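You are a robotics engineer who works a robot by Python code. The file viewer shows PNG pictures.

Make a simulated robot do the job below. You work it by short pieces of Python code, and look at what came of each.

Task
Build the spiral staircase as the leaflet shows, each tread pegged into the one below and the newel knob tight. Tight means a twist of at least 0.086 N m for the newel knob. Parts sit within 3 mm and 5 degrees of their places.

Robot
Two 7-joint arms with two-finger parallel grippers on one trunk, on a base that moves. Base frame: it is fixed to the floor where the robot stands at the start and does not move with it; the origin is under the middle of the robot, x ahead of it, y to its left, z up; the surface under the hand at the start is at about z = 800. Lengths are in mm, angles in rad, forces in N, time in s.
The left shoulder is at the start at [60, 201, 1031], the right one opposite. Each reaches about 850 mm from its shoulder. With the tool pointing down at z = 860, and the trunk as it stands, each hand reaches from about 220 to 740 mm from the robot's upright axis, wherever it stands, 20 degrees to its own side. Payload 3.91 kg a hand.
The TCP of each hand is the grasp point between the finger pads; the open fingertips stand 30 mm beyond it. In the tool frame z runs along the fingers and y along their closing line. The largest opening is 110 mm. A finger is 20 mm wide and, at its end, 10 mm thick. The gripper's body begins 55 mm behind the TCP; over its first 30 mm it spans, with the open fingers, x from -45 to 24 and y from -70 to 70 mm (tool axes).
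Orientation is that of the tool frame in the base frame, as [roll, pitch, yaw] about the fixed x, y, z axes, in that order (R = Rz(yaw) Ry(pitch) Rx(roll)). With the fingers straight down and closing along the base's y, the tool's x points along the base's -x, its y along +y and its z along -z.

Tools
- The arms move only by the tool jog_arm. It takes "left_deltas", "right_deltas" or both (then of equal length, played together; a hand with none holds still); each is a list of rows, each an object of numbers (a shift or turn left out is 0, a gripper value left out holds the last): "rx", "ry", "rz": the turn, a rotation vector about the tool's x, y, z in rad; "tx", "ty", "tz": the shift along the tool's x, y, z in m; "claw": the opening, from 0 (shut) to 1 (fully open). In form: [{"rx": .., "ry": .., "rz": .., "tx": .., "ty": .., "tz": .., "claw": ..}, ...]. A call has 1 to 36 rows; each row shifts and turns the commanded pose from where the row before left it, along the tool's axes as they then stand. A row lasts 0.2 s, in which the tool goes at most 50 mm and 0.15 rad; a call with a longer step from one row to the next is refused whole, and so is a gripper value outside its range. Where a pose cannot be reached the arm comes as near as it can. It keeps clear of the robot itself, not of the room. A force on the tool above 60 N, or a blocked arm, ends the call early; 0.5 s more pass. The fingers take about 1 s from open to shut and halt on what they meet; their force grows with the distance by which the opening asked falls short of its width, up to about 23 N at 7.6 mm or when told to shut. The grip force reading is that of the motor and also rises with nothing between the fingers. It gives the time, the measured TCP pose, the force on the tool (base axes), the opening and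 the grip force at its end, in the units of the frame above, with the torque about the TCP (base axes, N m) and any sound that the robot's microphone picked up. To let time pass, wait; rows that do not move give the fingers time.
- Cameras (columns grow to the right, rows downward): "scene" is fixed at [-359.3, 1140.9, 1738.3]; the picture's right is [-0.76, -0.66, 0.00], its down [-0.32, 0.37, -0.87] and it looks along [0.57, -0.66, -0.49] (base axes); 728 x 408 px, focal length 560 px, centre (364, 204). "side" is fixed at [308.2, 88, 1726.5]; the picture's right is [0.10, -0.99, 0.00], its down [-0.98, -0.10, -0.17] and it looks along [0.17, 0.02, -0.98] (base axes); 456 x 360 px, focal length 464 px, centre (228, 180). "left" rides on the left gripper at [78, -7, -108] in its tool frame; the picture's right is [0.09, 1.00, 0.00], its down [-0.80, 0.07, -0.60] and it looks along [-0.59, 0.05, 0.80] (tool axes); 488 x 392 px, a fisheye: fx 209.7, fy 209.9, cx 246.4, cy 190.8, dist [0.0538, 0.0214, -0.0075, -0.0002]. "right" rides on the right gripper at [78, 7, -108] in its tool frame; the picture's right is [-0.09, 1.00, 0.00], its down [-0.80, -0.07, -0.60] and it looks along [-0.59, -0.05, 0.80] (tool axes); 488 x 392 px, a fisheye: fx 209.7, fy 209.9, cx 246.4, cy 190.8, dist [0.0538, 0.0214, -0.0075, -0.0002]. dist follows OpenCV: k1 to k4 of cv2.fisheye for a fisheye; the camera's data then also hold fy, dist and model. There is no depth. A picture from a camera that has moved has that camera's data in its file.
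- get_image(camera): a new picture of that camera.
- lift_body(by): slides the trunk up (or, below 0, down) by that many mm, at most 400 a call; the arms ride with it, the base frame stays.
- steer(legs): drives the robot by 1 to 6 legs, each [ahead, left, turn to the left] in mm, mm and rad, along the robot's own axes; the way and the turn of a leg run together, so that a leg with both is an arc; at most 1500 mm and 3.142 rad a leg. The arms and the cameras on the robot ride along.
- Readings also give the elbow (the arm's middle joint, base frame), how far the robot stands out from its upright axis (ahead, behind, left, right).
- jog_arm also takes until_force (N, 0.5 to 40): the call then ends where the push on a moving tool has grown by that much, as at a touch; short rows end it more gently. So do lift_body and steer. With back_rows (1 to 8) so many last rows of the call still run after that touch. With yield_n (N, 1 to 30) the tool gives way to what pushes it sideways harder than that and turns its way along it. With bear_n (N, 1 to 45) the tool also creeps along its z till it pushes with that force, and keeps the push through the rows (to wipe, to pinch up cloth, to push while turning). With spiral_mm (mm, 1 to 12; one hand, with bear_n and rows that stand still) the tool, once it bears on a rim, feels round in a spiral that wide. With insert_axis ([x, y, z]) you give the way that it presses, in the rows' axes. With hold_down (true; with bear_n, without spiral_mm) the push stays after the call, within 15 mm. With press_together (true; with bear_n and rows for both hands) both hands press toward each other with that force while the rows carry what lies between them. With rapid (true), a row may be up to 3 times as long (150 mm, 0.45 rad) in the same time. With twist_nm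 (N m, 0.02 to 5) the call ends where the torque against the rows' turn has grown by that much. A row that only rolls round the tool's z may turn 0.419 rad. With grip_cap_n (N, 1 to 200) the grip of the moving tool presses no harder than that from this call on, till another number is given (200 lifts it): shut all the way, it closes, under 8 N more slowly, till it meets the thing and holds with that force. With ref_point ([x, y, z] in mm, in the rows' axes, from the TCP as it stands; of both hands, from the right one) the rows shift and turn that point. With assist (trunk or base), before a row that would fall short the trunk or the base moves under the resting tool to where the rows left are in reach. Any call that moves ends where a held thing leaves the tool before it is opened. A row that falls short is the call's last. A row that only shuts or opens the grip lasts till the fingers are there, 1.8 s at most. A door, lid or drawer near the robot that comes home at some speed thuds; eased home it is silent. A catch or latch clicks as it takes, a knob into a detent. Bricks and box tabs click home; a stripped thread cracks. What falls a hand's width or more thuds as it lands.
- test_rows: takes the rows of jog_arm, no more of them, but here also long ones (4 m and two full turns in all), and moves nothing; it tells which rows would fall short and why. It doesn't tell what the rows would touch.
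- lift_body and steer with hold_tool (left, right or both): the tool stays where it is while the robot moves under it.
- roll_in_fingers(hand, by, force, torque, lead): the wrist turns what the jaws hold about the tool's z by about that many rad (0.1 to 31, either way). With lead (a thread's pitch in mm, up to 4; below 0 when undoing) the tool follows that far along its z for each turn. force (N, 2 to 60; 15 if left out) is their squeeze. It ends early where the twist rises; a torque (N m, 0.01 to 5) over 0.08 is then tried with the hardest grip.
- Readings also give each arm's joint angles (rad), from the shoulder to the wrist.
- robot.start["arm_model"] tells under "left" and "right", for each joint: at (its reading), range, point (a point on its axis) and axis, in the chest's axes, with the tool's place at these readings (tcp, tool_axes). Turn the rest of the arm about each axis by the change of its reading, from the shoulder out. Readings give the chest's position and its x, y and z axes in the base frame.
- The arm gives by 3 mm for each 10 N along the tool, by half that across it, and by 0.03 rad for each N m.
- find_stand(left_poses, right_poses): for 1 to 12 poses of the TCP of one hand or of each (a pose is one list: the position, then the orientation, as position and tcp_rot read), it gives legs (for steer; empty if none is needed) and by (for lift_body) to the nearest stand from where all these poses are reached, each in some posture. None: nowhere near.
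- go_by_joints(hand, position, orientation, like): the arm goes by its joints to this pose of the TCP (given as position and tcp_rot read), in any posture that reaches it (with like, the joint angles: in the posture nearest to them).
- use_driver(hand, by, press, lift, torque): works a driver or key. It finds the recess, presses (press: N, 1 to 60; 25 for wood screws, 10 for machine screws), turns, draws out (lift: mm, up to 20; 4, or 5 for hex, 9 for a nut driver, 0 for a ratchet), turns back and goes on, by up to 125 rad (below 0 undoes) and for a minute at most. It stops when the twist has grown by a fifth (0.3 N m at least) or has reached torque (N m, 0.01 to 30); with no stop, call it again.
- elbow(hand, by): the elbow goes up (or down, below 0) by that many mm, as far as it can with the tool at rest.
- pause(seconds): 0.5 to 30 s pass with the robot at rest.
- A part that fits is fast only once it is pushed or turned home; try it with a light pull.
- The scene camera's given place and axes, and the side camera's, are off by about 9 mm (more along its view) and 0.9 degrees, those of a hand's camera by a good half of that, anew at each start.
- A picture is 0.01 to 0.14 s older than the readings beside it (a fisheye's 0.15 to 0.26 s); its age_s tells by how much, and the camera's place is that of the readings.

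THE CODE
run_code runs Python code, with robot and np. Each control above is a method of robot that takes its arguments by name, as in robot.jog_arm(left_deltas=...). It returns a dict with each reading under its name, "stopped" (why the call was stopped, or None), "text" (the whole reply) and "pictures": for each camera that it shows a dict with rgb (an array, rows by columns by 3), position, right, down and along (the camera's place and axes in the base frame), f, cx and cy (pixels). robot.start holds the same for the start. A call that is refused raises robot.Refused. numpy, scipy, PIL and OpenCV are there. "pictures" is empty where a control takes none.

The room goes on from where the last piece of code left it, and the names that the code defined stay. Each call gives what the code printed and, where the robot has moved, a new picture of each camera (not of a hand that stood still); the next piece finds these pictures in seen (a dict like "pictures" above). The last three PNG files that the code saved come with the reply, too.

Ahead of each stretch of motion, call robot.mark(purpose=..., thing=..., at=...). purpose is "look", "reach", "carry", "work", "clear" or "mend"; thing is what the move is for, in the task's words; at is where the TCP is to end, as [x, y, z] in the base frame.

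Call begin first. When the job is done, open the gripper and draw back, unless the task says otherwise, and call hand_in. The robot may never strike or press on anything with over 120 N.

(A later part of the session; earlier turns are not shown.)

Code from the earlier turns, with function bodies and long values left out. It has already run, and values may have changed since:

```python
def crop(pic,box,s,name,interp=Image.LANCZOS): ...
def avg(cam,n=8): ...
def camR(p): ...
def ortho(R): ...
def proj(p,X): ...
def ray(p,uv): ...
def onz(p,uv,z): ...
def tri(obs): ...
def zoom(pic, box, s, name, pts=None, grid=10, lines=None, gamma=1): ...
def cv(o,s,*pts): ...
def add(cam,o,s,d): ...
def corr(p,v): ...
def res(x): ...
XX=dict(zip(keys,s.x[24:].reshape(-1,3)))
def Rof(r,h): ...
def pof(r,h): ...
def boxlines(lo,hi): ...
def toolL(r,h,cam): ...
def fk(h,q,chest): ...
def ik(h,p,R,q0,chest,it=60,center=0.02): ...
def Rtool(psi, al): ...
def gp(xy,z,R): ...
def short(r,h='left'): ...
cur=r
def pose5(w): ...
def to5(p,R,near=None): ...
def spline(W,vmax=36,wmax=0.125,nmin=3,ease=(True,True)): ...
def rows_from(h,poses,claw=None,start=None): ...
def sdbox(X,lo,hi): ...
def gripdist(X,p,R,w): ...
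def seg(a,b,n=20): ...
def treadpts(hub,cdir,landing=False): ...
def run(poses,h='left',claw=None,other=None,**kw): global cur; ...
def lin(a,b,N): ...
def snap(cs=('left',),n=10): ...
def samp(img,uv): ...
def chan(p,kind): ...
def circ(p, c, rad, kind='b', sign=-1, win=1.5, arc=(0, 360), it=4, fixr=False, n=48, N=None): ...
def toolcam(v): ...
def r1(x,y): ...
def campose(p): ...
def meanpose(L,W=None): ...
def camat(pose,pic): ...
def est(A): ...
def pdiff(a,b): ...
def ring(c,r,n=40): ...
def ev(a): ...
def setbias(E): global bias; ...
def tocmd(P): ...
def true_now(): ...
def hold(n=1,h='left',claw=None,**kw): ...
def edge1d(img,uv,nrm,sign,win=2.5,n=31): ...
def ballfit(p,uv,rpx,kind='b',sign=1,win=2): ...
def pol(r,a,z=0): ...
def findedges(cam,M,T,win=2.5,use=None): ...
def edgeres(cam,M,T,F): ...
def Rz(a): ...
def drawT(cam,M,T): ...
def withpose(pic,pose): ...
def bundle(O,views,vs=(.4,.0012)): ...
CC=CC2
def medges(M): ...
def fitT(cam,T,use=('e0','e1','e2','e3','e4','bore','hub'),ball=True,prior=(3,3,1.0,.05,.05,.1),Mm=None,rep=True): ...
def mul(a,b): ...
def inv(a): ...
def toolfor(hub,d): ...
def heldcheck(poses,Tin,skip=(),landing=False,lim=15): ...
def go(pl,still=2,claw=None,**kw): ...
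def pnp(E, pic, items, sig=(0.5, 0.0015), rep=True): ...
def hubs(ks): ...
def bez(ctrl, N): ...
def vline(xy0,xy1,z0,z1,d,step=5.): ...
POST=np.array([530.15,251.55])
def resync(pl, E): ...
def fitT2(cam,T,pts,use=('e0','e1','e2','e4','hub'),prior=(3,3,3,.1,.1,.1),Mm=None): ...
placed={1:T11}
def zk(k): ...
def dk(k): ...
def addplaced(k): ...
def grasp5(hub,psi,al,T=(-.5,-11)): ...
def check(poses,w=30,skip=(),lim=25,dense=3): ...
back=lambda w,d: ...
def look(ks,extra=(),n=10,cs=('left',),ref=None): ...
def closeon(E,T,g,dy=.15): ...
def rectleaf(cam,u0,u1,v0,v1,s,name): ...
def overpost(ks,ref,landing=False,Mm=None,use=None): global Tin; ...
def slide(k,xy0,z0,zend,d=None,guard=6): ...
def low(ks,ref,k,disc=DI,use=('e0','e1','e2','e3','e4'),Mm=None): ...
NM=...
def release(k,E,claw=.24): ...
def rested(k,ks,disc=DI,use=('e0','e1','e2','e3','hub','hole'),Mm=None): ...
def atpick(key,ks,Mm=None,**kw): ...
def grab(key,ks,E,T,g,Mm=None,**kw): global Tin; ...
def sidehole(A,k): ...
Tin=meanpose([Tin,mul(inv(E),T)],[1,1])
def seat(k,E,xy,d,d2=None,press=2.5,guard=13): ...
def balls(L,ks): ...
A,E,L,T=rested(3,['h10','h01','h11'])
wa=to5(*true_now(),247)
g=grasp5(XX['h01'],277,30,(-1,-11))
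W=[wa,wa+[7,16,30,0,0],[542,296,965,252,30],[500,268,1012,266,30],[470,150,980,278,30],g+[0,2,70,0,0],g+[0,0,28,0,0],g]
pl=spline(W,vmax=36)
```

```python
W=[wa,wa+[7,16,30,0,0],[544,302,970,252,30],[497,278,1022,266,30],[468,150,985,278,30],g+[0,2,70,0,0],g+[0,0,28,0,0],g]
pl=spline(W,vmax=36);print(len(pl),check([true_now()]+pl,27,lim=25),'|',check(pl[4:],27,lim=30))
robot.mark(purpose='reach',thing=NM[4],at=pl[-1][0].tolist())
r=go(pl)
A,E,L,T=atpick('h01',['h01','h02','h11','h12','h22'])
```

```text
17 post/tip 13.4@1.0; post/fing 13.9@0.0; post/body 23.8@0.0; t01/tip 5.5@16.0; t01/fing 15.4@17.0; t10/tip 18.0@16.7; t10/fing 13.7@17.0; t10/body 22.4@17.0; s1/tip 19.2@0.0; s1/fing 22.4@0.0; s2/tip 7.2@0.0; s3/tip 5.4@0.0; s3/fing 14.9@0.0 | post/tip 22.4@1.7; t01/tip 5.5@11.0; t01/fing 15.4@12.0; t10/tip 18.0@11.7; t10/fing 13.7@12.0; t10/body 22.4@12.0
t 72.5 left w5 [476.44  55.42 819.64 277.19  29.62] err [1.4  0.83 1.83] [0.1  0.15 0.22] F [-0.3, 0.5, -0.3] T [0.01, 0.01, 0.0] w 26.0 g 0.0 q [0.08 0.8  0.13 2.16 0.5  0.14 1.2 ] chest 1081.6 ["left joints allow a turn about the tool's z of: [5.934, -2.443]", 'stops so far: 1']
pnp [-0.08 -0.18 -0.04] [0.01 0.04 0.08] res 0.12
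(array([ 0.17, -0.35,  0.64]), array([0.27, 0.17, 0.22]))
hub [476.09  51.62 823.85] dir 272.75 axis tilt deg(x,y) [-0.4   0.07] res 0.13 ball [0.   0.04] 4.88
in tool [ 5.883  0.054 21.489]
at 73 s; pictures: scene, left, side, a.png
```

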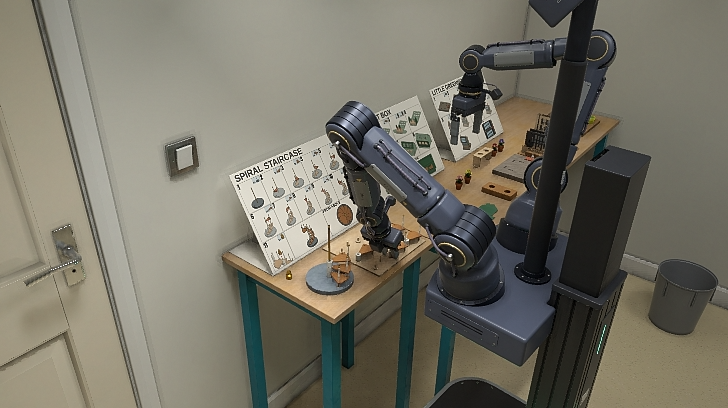

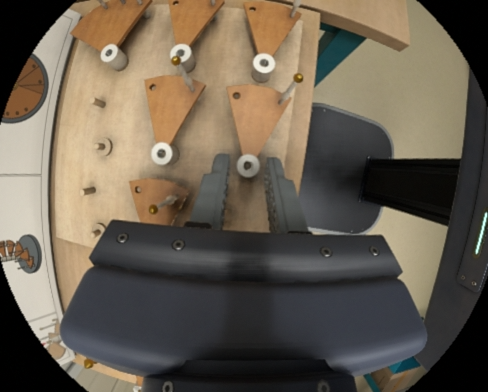

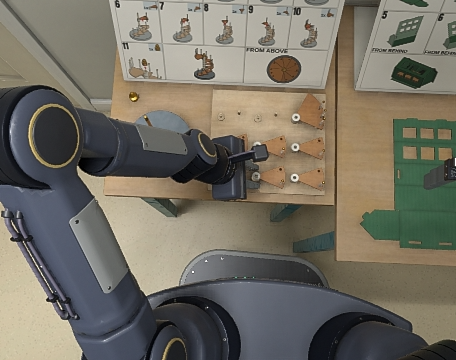

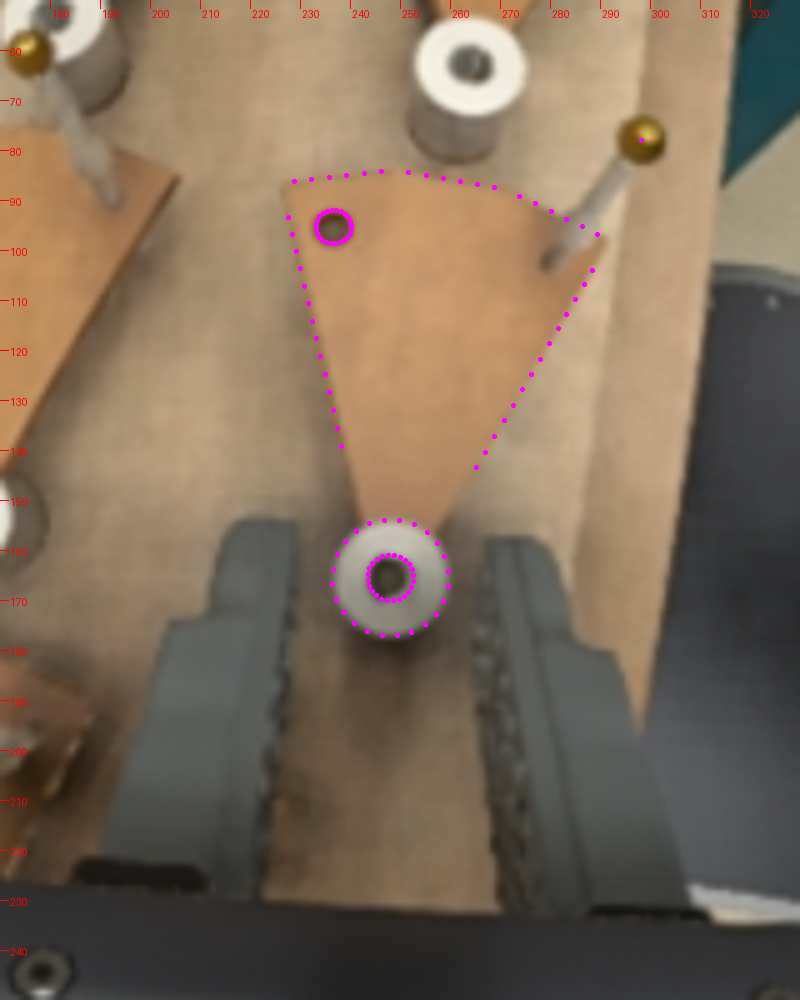

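```python
sidehole(snap(('side',)),3)
A,E,L,T=grab('h01',['h02','h11','h12','h22'],E,T,g)
wa=to5(*true_now(),277); wb=to5(*toolfor([*POST,997],dk(4)+.5),292)
W=[wa,wa+[0,0,40,0,0],[476,66,930,278,30],[503,165,1010,286,30],wb+[-3,-10,18,-1,0],wb]
pl=spline(W,vmax=32);print(len(pl),check([true_now()]+pl,15),heldcheck([true_now()]+pl,Tin))
dn=spline([wb,to5(*toolfor([*POST,zk(4)],dk(4)),292)]);print(check(dn,15),heldcheck(dn,Tin))
```

```text
side hole 3 [530.84 199.87 863.03] 0.71 hand [530.8  201.77 863.03] az 270.77 nom 269.95
t 73.6 left w5 [475.25  54.98 817.82 276.79  30.02] err [0.13 0.15 0.57] [-0.01  0.06  0.04] F [0.3, -0.3, -0.1] T [-0.01, 0.01, 0.0] w 15.1 g 23.0 q [0.1  0.81 0.15 2.16 0.49 0.14 1.19] chest 1081.6 ["left joints allow a turn about the tool's z of: [5.934, -2.618]", 'stops so far: 1']
pnp [-0.02  0.19  0.23] [-0.01 -0.08 -0.05] res 0.13
(array([-0.45, -0.17, -0.04]), array([ 0.  , -0.17, -0.2 ]))
hub [475.78  51.27 823.89] dir 273.28 axis tilt deg(x,y) [ 0.14 -0.1 ] res 0.14 ball [-0.    0.05] 4.91
Tin [ 6.612  0.023 21.185]
14 post/tip 11.3@14.0; t10/tip 24.2@0.3; t10/fing 19.3@0.0; t10/body 22.4@0.0 {'post': (8.1, 13), 't02': (9.5, 0)}
post/tip 7.4@0.3; post/fing 8.2@2.3; post/body 23.2@4.0; s1/fing 19.0@6.0; s1/tip 25.0@6.0; s2/tip 18.6@6.0; s3/tip 3.6@6.0 {'post': (7.9, 2), 's3': (0.0, 5)}
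at 74 s; pictures: scene, left, side, a.png
```

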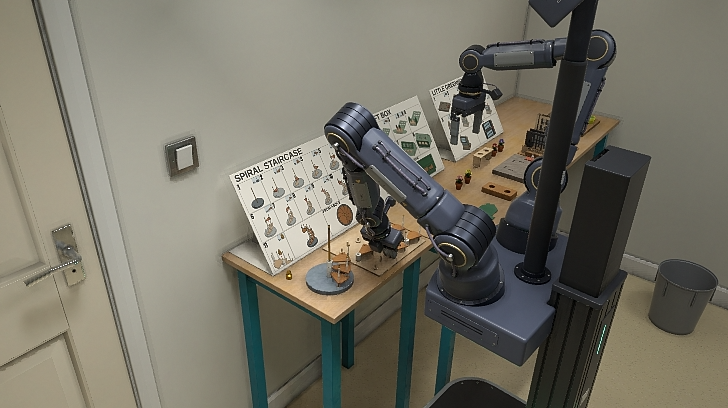

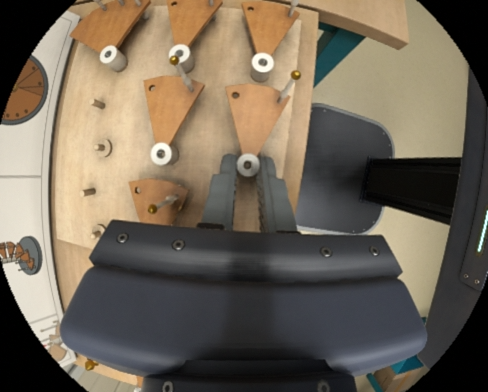

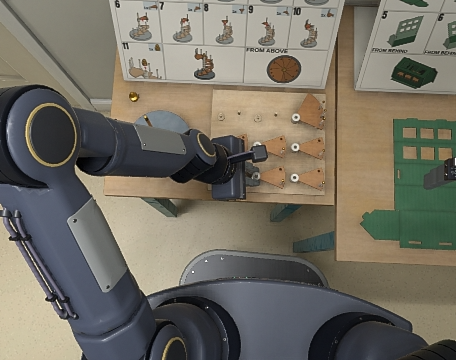

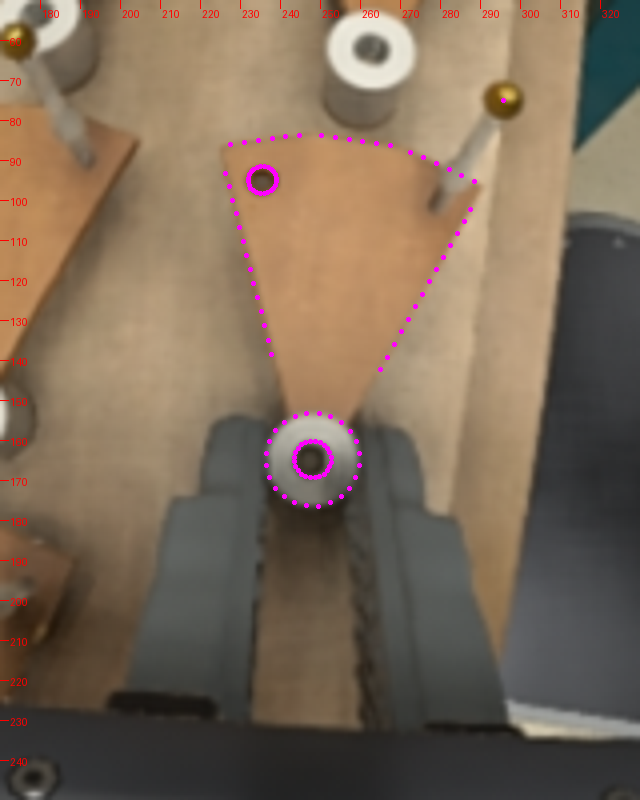

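```python
robot.mark(purpose='carry',thing=NM[4],at=toolfor([*POST,zk(4)],dk(4))[0].tolist())
r=go(pl)
A,E,L,T=overpost(['h02','h12','h22','h11'],pl[-1]); sidehole(A,3)
```

```text
t 76.9 left w5 [529.1  255.72 991.67 292.04  30.25] err [0.57 0.89 1.29] [-0.03 -0.23  0.12] F [-0.3, 0.8, 0.1] T [0.0, -0.01, 0.0] w 15.1 g 22.8 q [ 0.08  0.25 -0.3   1.91  0.36  0.89  1.34] chest 1080.3 ["left joints allow a turn about the tool's z of: [4.538, -1.745]", 'stops so far: 1']
pnp [-0.66 -0.15  0.09] [-0.03  0.02 -0.01] res 0.08
hub [529.27 251.59 996.88] dir 288.44 axis tilt deg(x,y) [0.22 0.1 ] res 0.13 ball [0.   0.03] 4.88
shift in hand (array([-0.04,  0.08,  0.07]), array([-0.06, -0.08,  0.01]))
disc (array([530.937, 251.582, 813.7  ]), 65.3, 0.1483661747296041, 88)
side hole 3 [530.76 200.88 863.03] 1.1 hand [530.8  201.77 863.03] az 270.68 nom 269.95
at 77 s; pictures: scene, left, side, a.png, b.png, c.png
```

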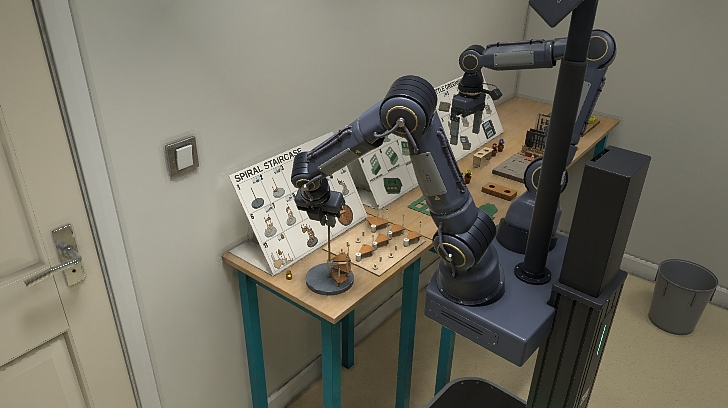

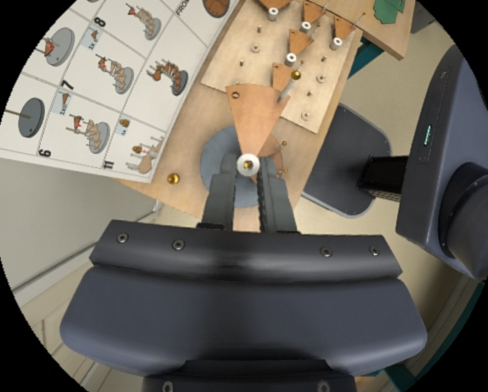

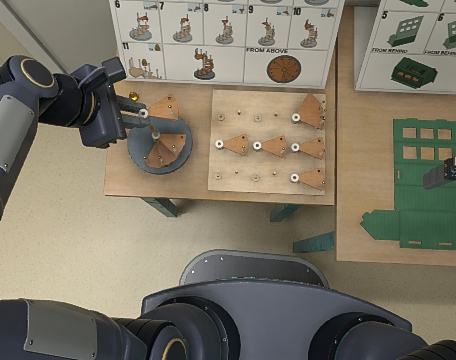

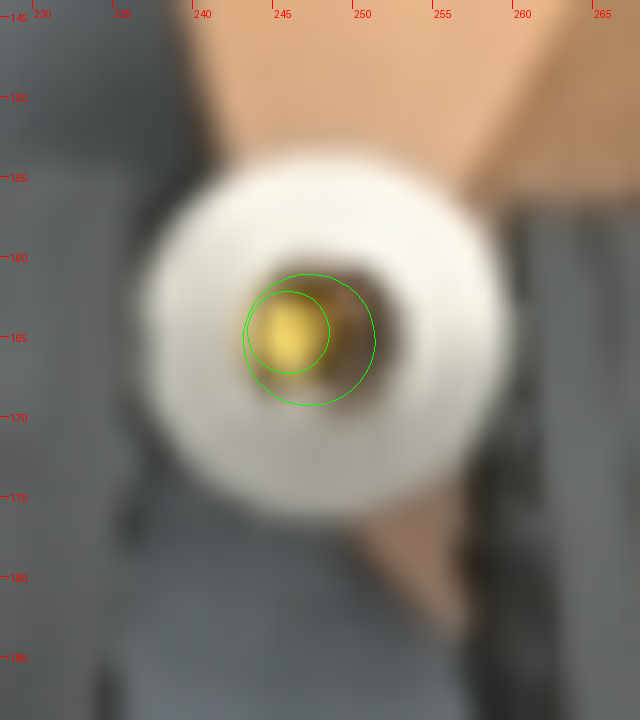

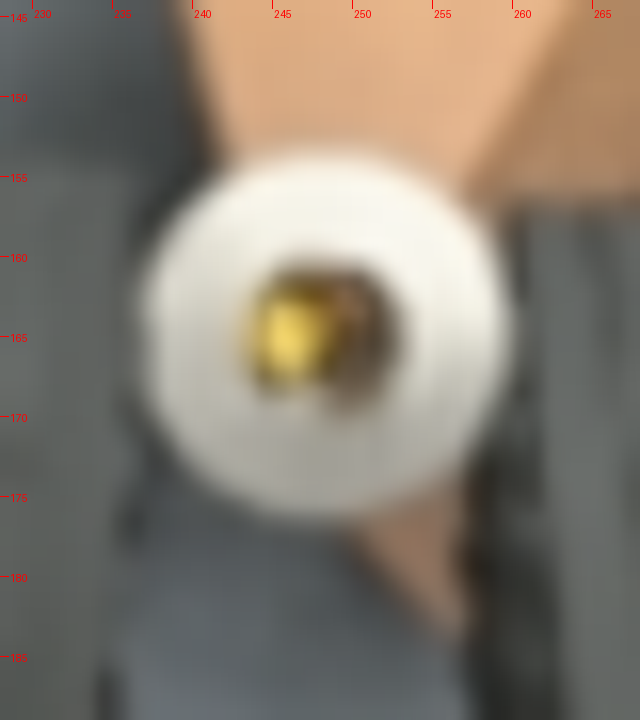

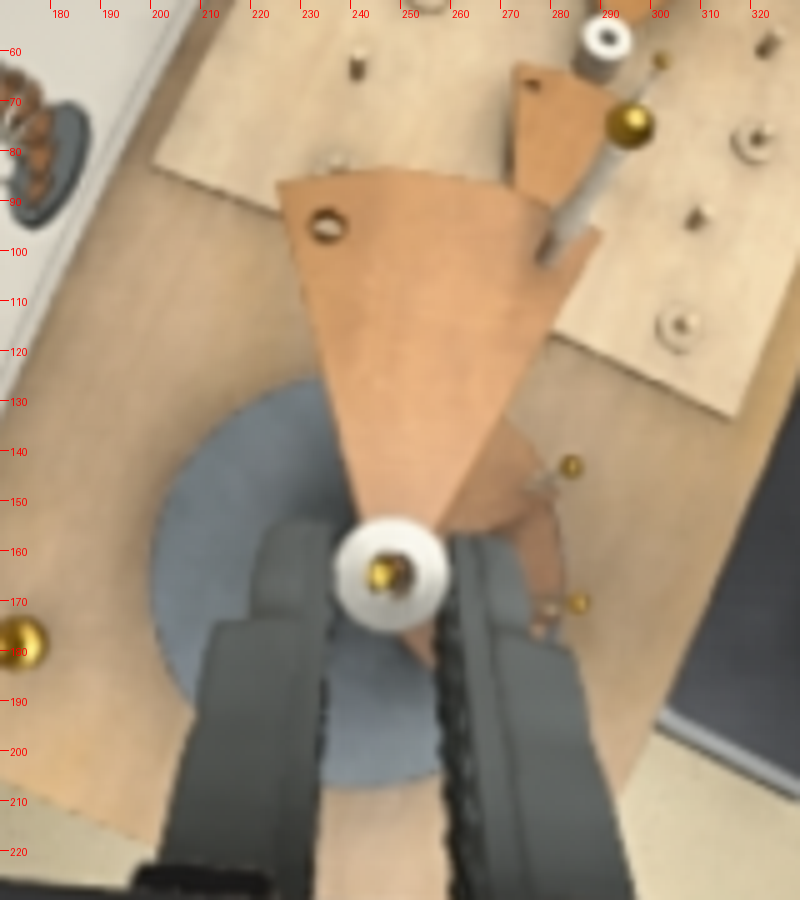

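```python
Lk1=L; rectleaf(L,0,200,0,200,6,'c.png')
Tin=meanpose([Tin,mul(inv(E),T)],[1,1]); setbias(E)
def slide(k,xy0,z0,zend,d=None,guard=6,xy1=None):
    d=dk(k) if d is None else d; xy1=POST if xy1 is None else np.array(xy1)
    pl=[toolfor([*xy0,z0-.5],d),toolfor([*xy0,z0-2],d),toolfor([*xy0,z0-4.5],d),toolfor([*xy0,z0-8],d)]+vline(xy0,xy1,z0-8,zend,d)
    r=go(pl,until_force=guard); return r,pl
r,pl=slide(4,np.array([530.15,251.55]),996.8,zk(4)+7.5,dk(4)+.5,xy1=[530.0,251.3])
A,E,L=low(['h10','h11'],None,4)
```

```text
t 82.3 left w5 [530.46 256.55 882.89 291.84  30.37] err [1.32 2.13 0.19] [-0.29 -0.05 -0.08] F [-3.3, -0.8, 1.1] T [-0.04, 0.05, -0.04] w 15.1 g 23.2 q [ 0.25  0.5  -0.23  1.96  0.56  0.65  1.03] chest 1080.3 ["left joints allow a turn about the tool's z of: [5.411, -2.443]", 'stops so far: 1']
pnp [-1.04 -0.57  0.81] [-0.03  0.02  0.07] res 0.06
by hand: hub [530.68 251.99 889.3 ] dir 288.39 tilt [0.13 0.25] nominal z 881.7 287.95
at 82 s; pictures: scene, left, side, c.png, a.png, b.png
```

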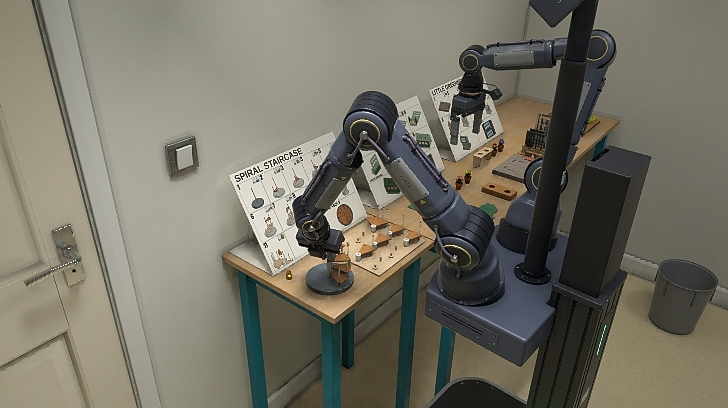

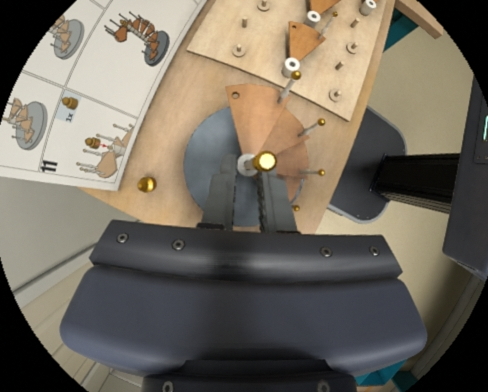

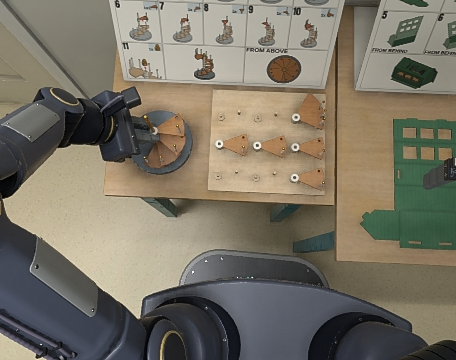

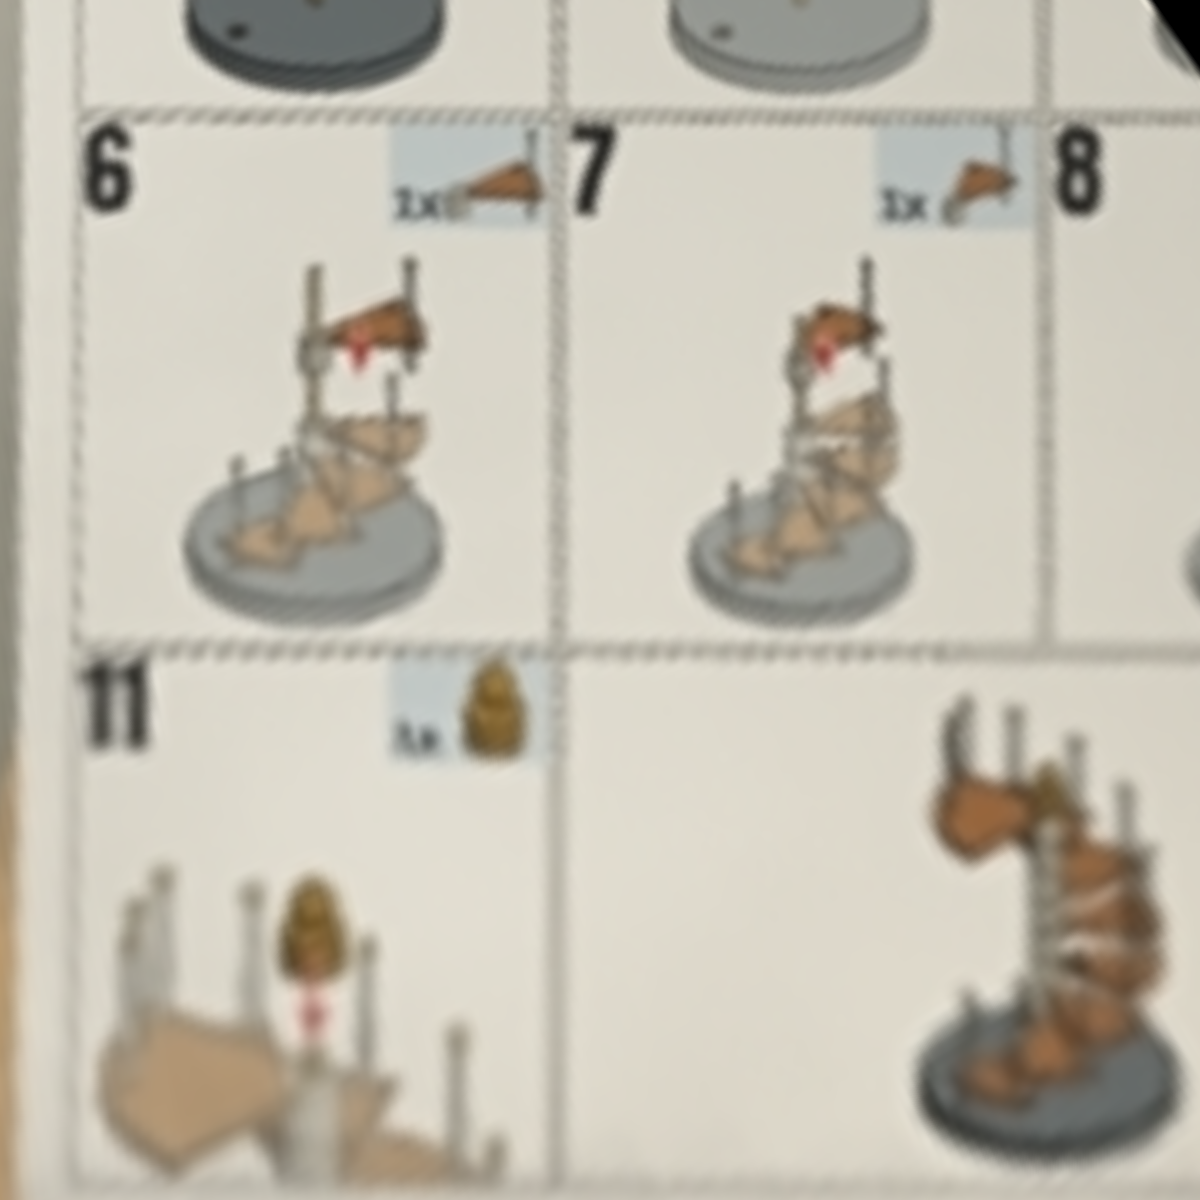

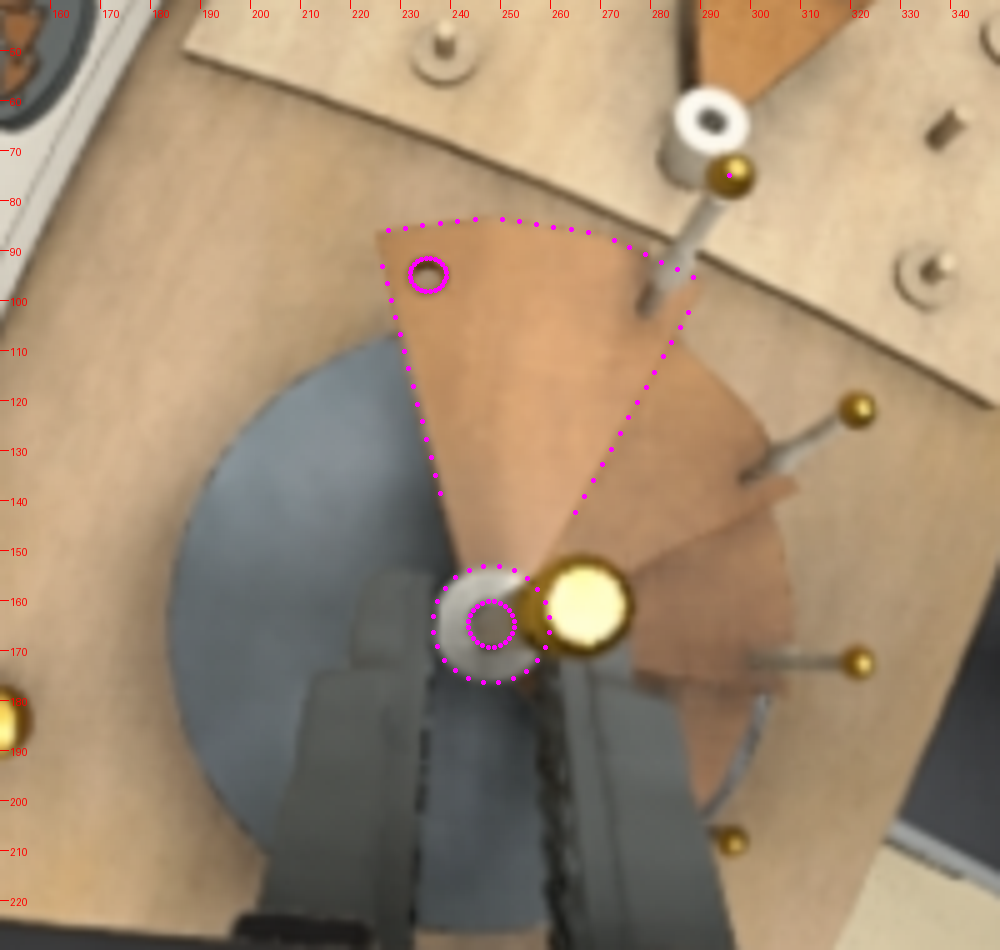

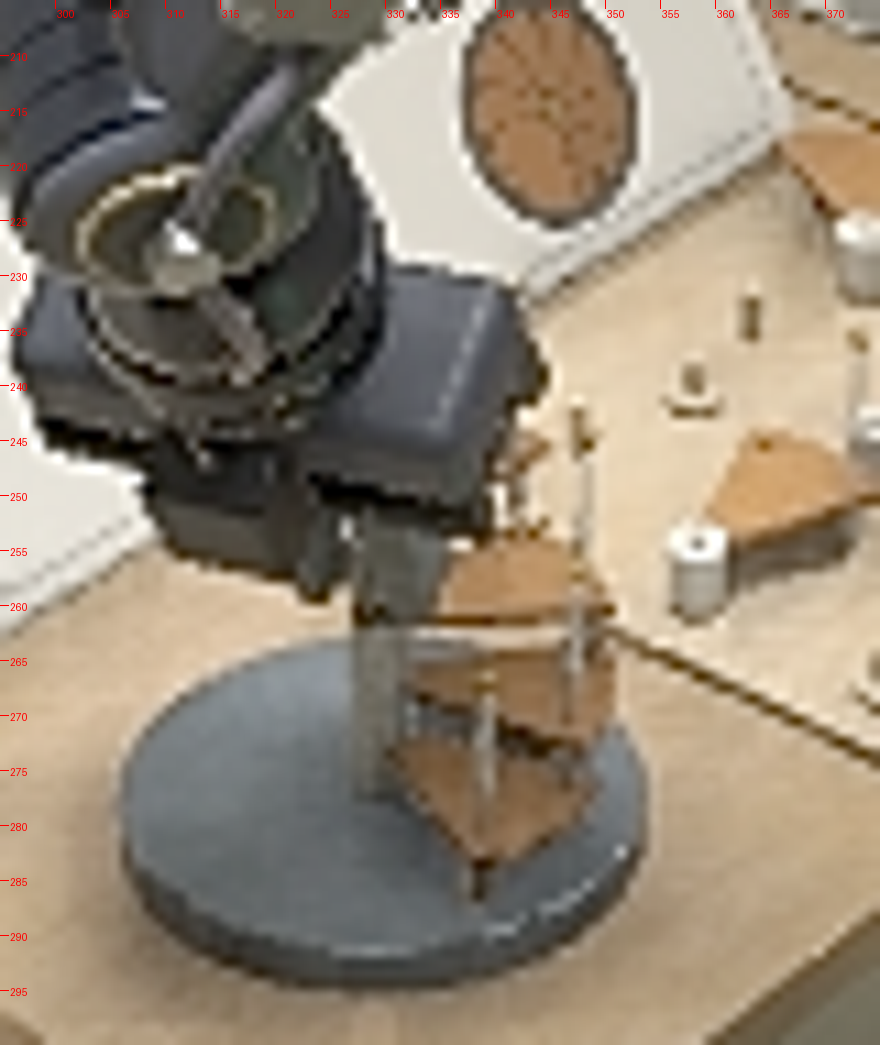

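```python
Lk2=L
r,pl=seat(4,E,np.array([530.4,251.65]),288.5,287.8)
A,E,L=low(['h10','h11'],None,4)
T=fitT(L,mul(E,Tin),use=('e0','e1','e2','e3','hub'),ball=True); balls(L,[1,2,3,4])
```

```text
F [-2.91  0.06  1.05]
t 84.7 left w5 [530.55 255.24 875.05 291.35  30.14] err [2.07 1.06 2.44] [-0.19 -0.16  0.03] F [-1.0, -0.1, 6.3] T [-0.1, -0.04, -0.01] w 15.1 g 23.6 q [ 0.26  0.52 -0.22  1.96  0.56  0.63  1.  ] chest 1080.3 ["left joints allow a turn about the tool's z of: [5.411, -2.443]", 'stops so far: 1']
[-0.56, -0.08, 7.25]
pnp [-0.55  0.42  0.36] [0.03 0.02 0.05] res 0.07
by hand: hub [530.68 252.06 881.18] dir 287.84 tilt [-0.13 -0.05] nominal z 881.7 287.95
hub [530.51 251.98 881.13] dir 288.09 axis tilt deg(x,y) [-0.37 -0.03] res 0.08 ball [-0.01  0.02] 4.85
 ball 1 radial 0.51 tangential 1.79 rpx 3.3
 ball 2 radial 0.83 tangential 2.08 rpx 3.5
 ball 3 radial 0.54 tangential 0.95 rpx 3.9
 ball 4 radial -0.77 tangential 0.13 rpx 4.9
at 85 s; pictures: scene, left, side, a.png, b.png
```

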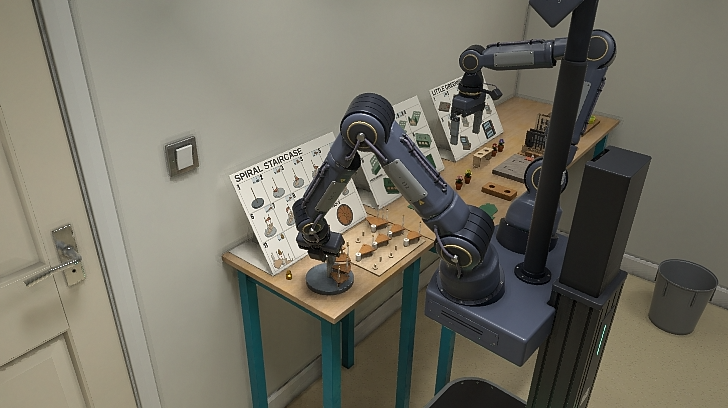

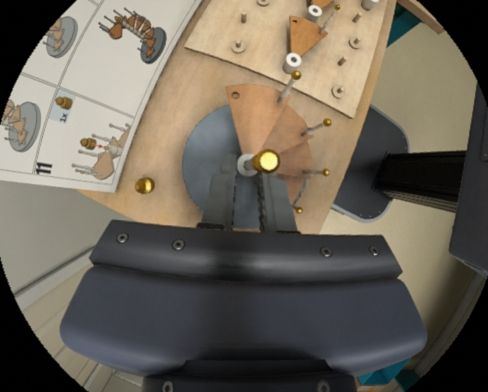

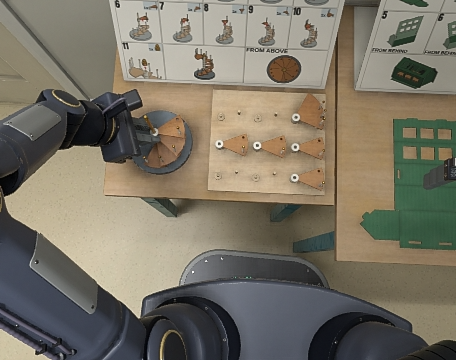

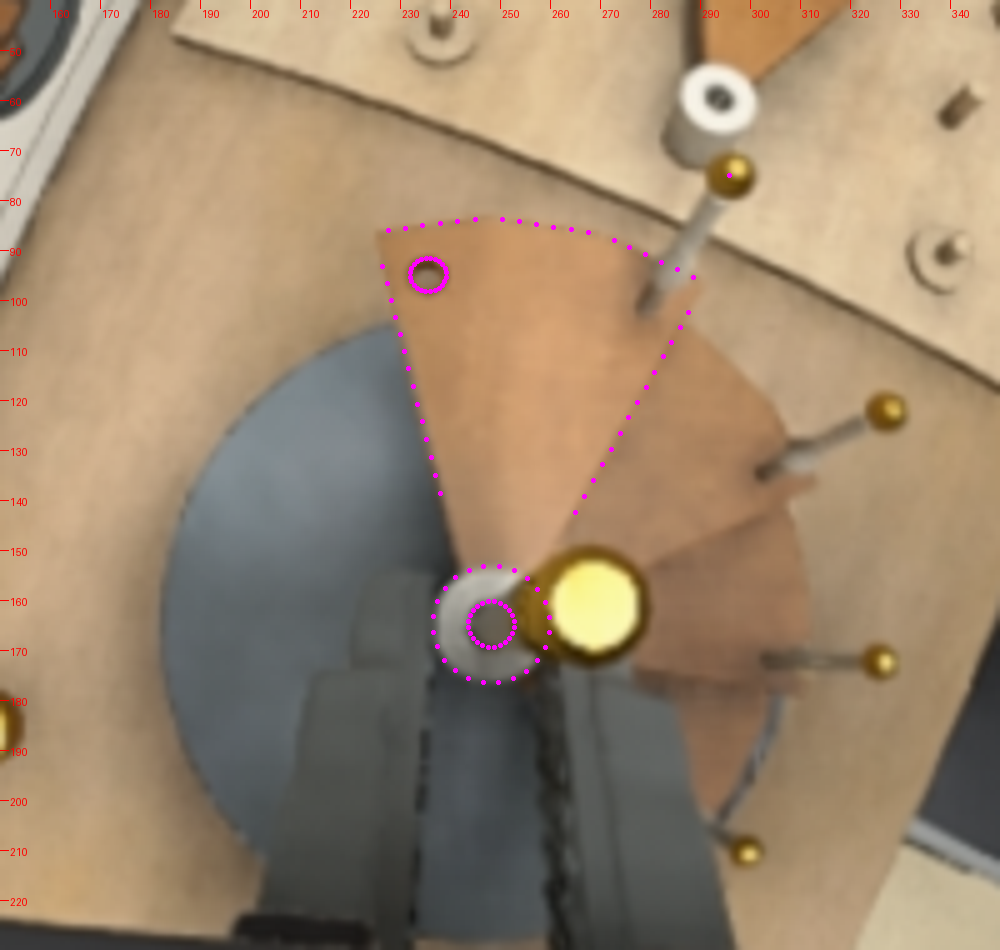

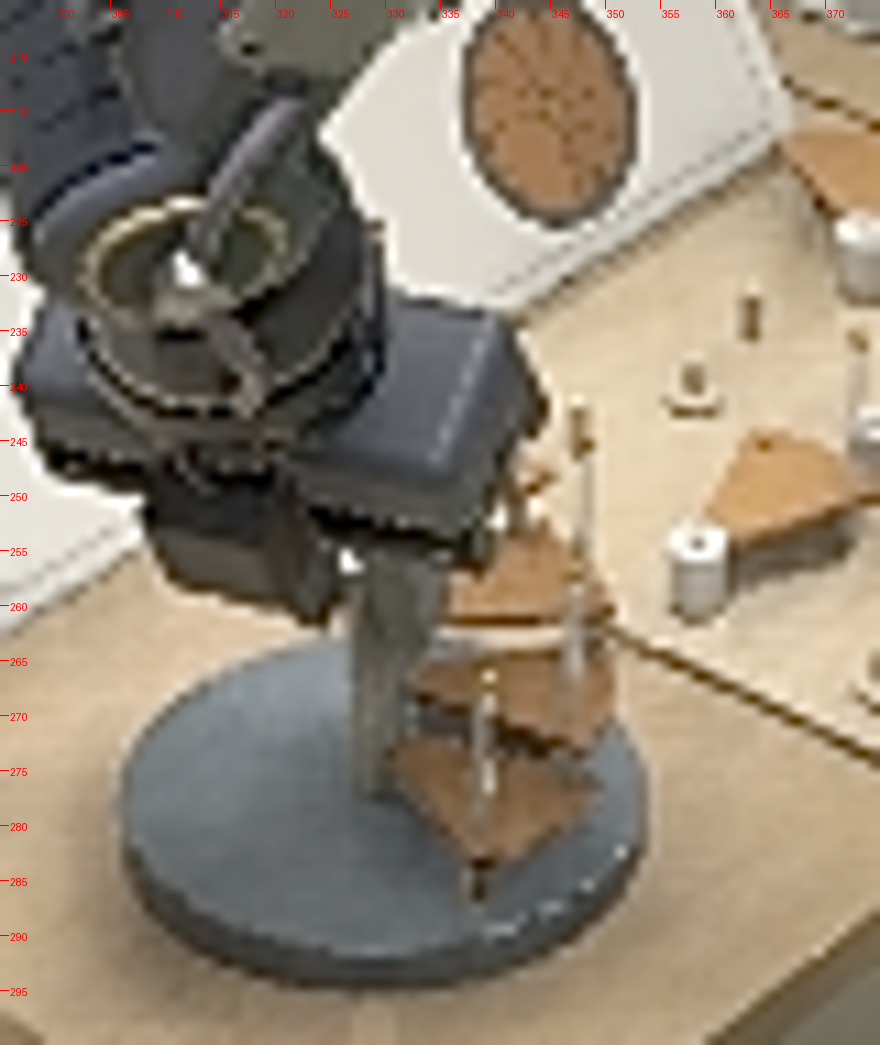

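```python
T4=T
for nm,LL in [('before',Lk2),('pressed',L)]:
    print(nm)
    for k in (3,2):
        Tk=fitT(LL,placed[k],use=('e3','e4','e2'),prior=(.3,.3,.5,.1,.1,.1)); print('   hole',(Tk[0]+Tk[1]@pol(50,18,0)).round(2),'pegtop',(Tk[0]+Tk[1]@pol(50,-18,0)).round(2))
    balls(LL,[1,2,3])
print('peg4 -17',(T4[0]+T4[1]@pol(50,-18,-17)).round(2))
A20=snap(('left','side','scene','right'),24); LL=camat(E,A20['left'])
zoom(LL,(255,60,345,225),7,'a.png',gamma=.8,lines=[proj(LL,np.array([np.array([*POST,zk(3)])+Rz(dk(3))@pol(58,a,-.4) for a in (24,8,-8,-24)]+[np.array([*POST,zk(3)])+Rz(dk(3))@[12,-7.5,-.4]])),proj(LL,np.array([np.array([*POST,zk(2)])+Rz(dk(2))@pol(58,a,-.4) for a in (24,8,-8,-24)]+[np.array([*POST,zk(2)])+Rz(dk(2))@[12,-7.5,-.4]]))])
zoom(A20['side'],(135,100,205,180),14,'b.png')
u=proj(corr(A20['right'],CC['right']),[*POST,860])[0].astype(int)
zoom(A20['right'],(u[0]-35,u[1]-35,u[0]+35,u[1]+35),14,'c.png')
```

```text
before
hub [530.32 251.24 865.23] dir 253.5 axis tilt deg(x,y) [-0.11 -3.93] res 0.08 ball [-0.    0.01] 3.78
   hole [531.67 201.38 861.8 ] pegtop [502.03 210.12 862.34]
hub [529.68 251.13 847.38] dir 217.33 axis tilt deg(x,y) [-2.05 -2.12] res 0.02 ball [-0.    0.01] 3.44
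   hole [501.29 210.05 844.84] pegtop [482.54 234.61 845.08]
 ball 1 radial -0.15 tangential 2.48 rpx 2.7
 ball 2 radial 1.00 tangential 2.33 rpx 3.2
 ball 3 radial 1.18 tangential 3.26 rpx 3.6
pressed
hub [530.03 251.87 865.1 ] dir 253.51 axis tilt deg(x,y) [-1.56 -2.01] res 0.08 ball [0. 0.] 4.05
   hole [531.36 201.92 863.38] pegtop [501.73 210.71 862.88]
hub [529.8  251.31 847.2 ] dir 217.22 axis tilt deg(x,y) [-1.96 -2.03] res 0.06 ball [0.01 0.  ] 3.69
   hole [501.33 210.28 844.77] pegtop [482.63 234.88 845.  ]
 ball 1 radial 0.51 tangential 1.79 rpx 3.3
 ball 2 radial 0.83 tangential 2.08 rpx 3.5
 ball 3 radial 0.54 tangential 0.95 rpx 3.9
peg4 -17 [530.69 201.99 864.1 ]
at 85 s; pictures: a.png, b.png, c.png
```

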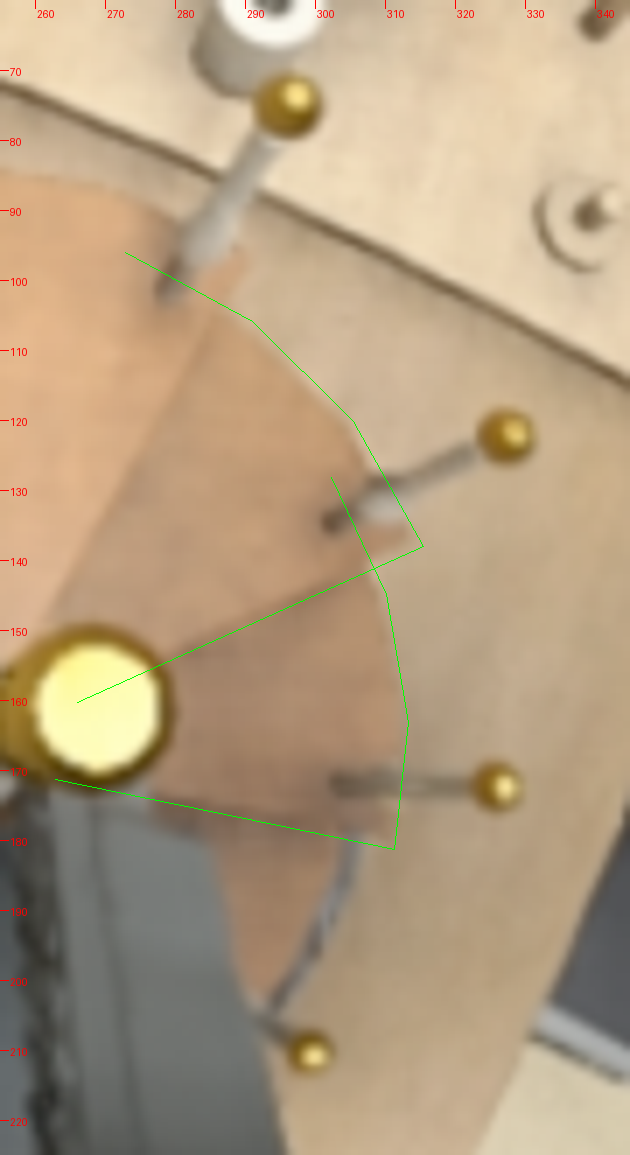

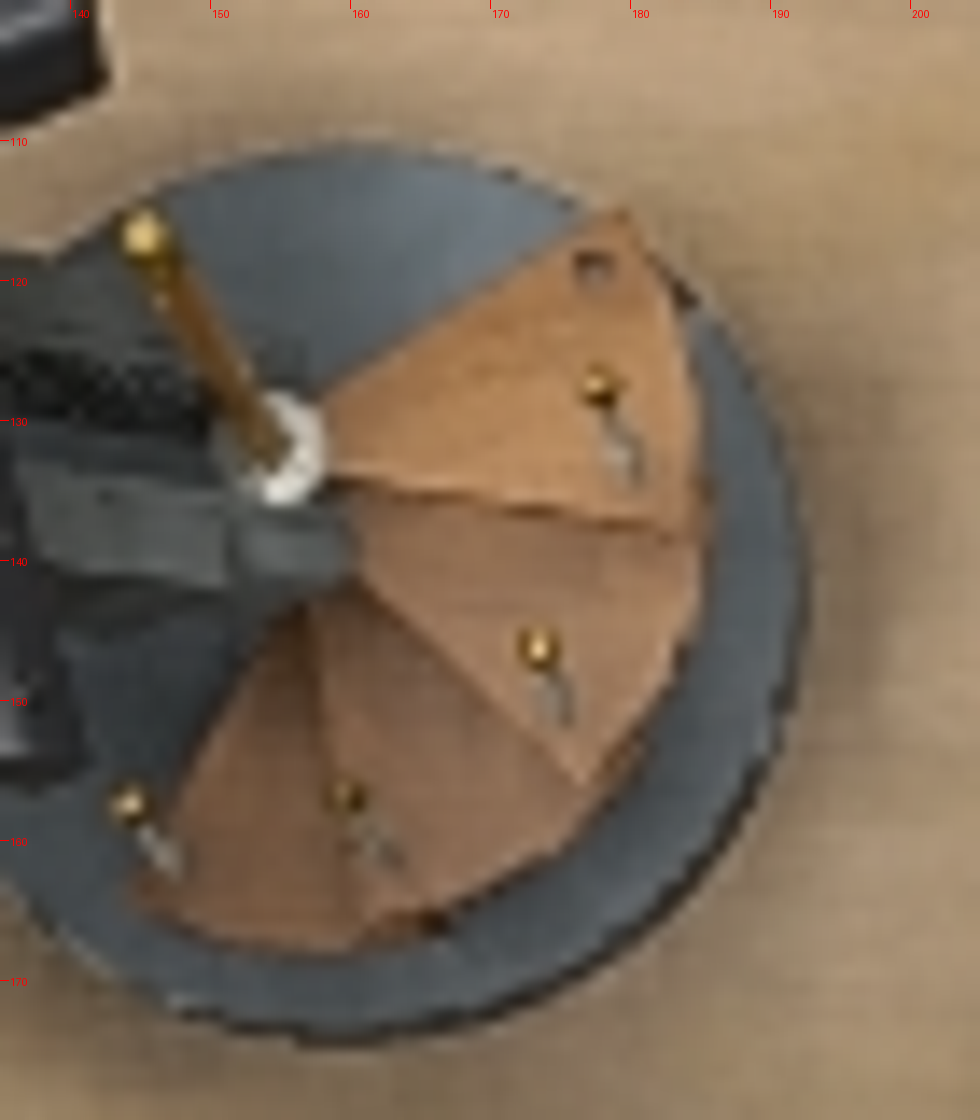

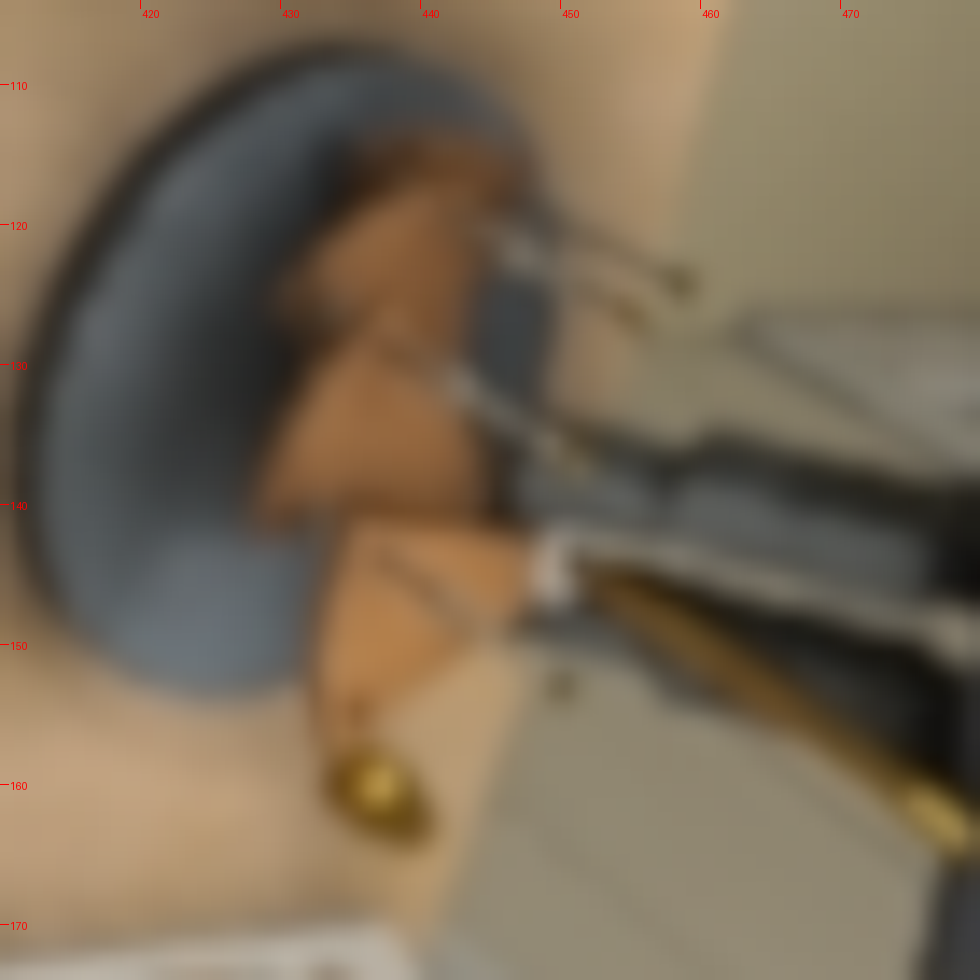

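```python
r=release(4,E)
A,E,L,T=rested(4,['h10','h11']); balls(L,[1,2,3,4])
def below(L,k):
    Tk=fitT(L,placed[k],use=('e3','e4','e2'),prior=(.3,.3,.5,.1,.1,.1)); print('   below: hole',(Tk[0]+Tk[1]@pol(50,18,0)).round(2),'peg shoulder',(Tk[0]+Tk[1]@pol(50,-18,-17)).round(2)); placed[k]=Tk
below(L,3); below(L,2)
setbias(E); wa=to5(*true_now(),291)
g=grasp5(XX['h02'],275,30,(-1,-11))
W=[wa,wa+[-4,10,30,0,0],[516,290,975,291,30],[500,255,1030,286,30],[482,100,985,277,30],g+[0,2,75,0,0],g+[0,0,28,0,0],g]
pl=spline(W,vmax=38);print(len(pl),check([true_now()]+pl,27,lim=25),'|',check(pl[4:],27,lim=30))
```

```text
t 85.9 left w5 [530.05 255.29 874.52 291.46  30.02] err [1.67 1.07 0.21] [-0.09 -0.12  0.14] F [0.0, -0.1, -0.6] T [0.01, 0.01, -0.01] w 25.9 g 0.0 q [ 0.26  0.52 -0.22  1.96  0.56  0.63  1.  ] chest 1080.3 ["left joints allow a turn about the tool's z of: [5.411, -2.443]", 'stops so far: 1']
pnp [-0.8   0.81  0.7 ] [0.02 0.01 0.  ] res 0.06
hub [530.25 251.41 882.17] dir 288.87 axis tilt deg(x,y) [ 0.98 -2.94] res 0.12 ball [-0.01  0.02] 4.69
 hole [560.22 211.48 879.61] nominal [559.5  211.07 881.7 ] peg shoulder [530.69 202.36 862.62] nominal [530.11 201.55 864.7 ]
 ball 1 radial -3.61 tangential -7.45 rpx 19.1
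 ball 2 radial 1.16 tangential 1.61 rpx 3.5
 ball 3 radial 1.11 tangential 1.01 rpx 3.9
 ball 4 radial 1.02 tangential 1.63 rpx 4.7
hub [529.84 251.69 865.35] dir 253.17 axis tilt deg(x,y) [-1.27 -2.59] res 0.08 ball [-0.01  0.01] 3.99
   below: hole [530.88 201.75 863.11] peg shoulder [501.69 211.48 845.88]
hub [529.53 251.35 847.42] dir 217.09 axis tilt deg(x,y) [-2.07 -1.77] res 0.0 ball [-0. -0.] 3.6
   below: hole [500.96 210.38 845.12] peg shoulder [482.94 235.56 828.23]
17 post/tip 13.2@1.0; post/fing 14.1@0.0; post/body 24.1@0.0; t02/tip 5.5@16.0; t02/fing 15.4@17.0; t11/tip 17.4@17.0; t11/fing 12.8@17.0; t11/body 21.5@17.0; s1/tip 19.4@0.0; s1/fing 13.7@0.0; s2/tip 18.8@0.0; s2/fing 21.2@0.0; s3/tip 7.1@0.0; s4/tip 5.2@0.3; s4/fing 15.1@0.0 | post/tip 23.6@0.7; t02/tip 5.5@11.0; t02/fing 15.4@12.0; t10/motor 29.1@12.0; t11/tip 17.4@12.0; t11/fing 12.8@12.0; t11/body 21.5@12.0; t12/fing 29.5@12.0
at 86 s; pictures: scene, left, side, d.png
```

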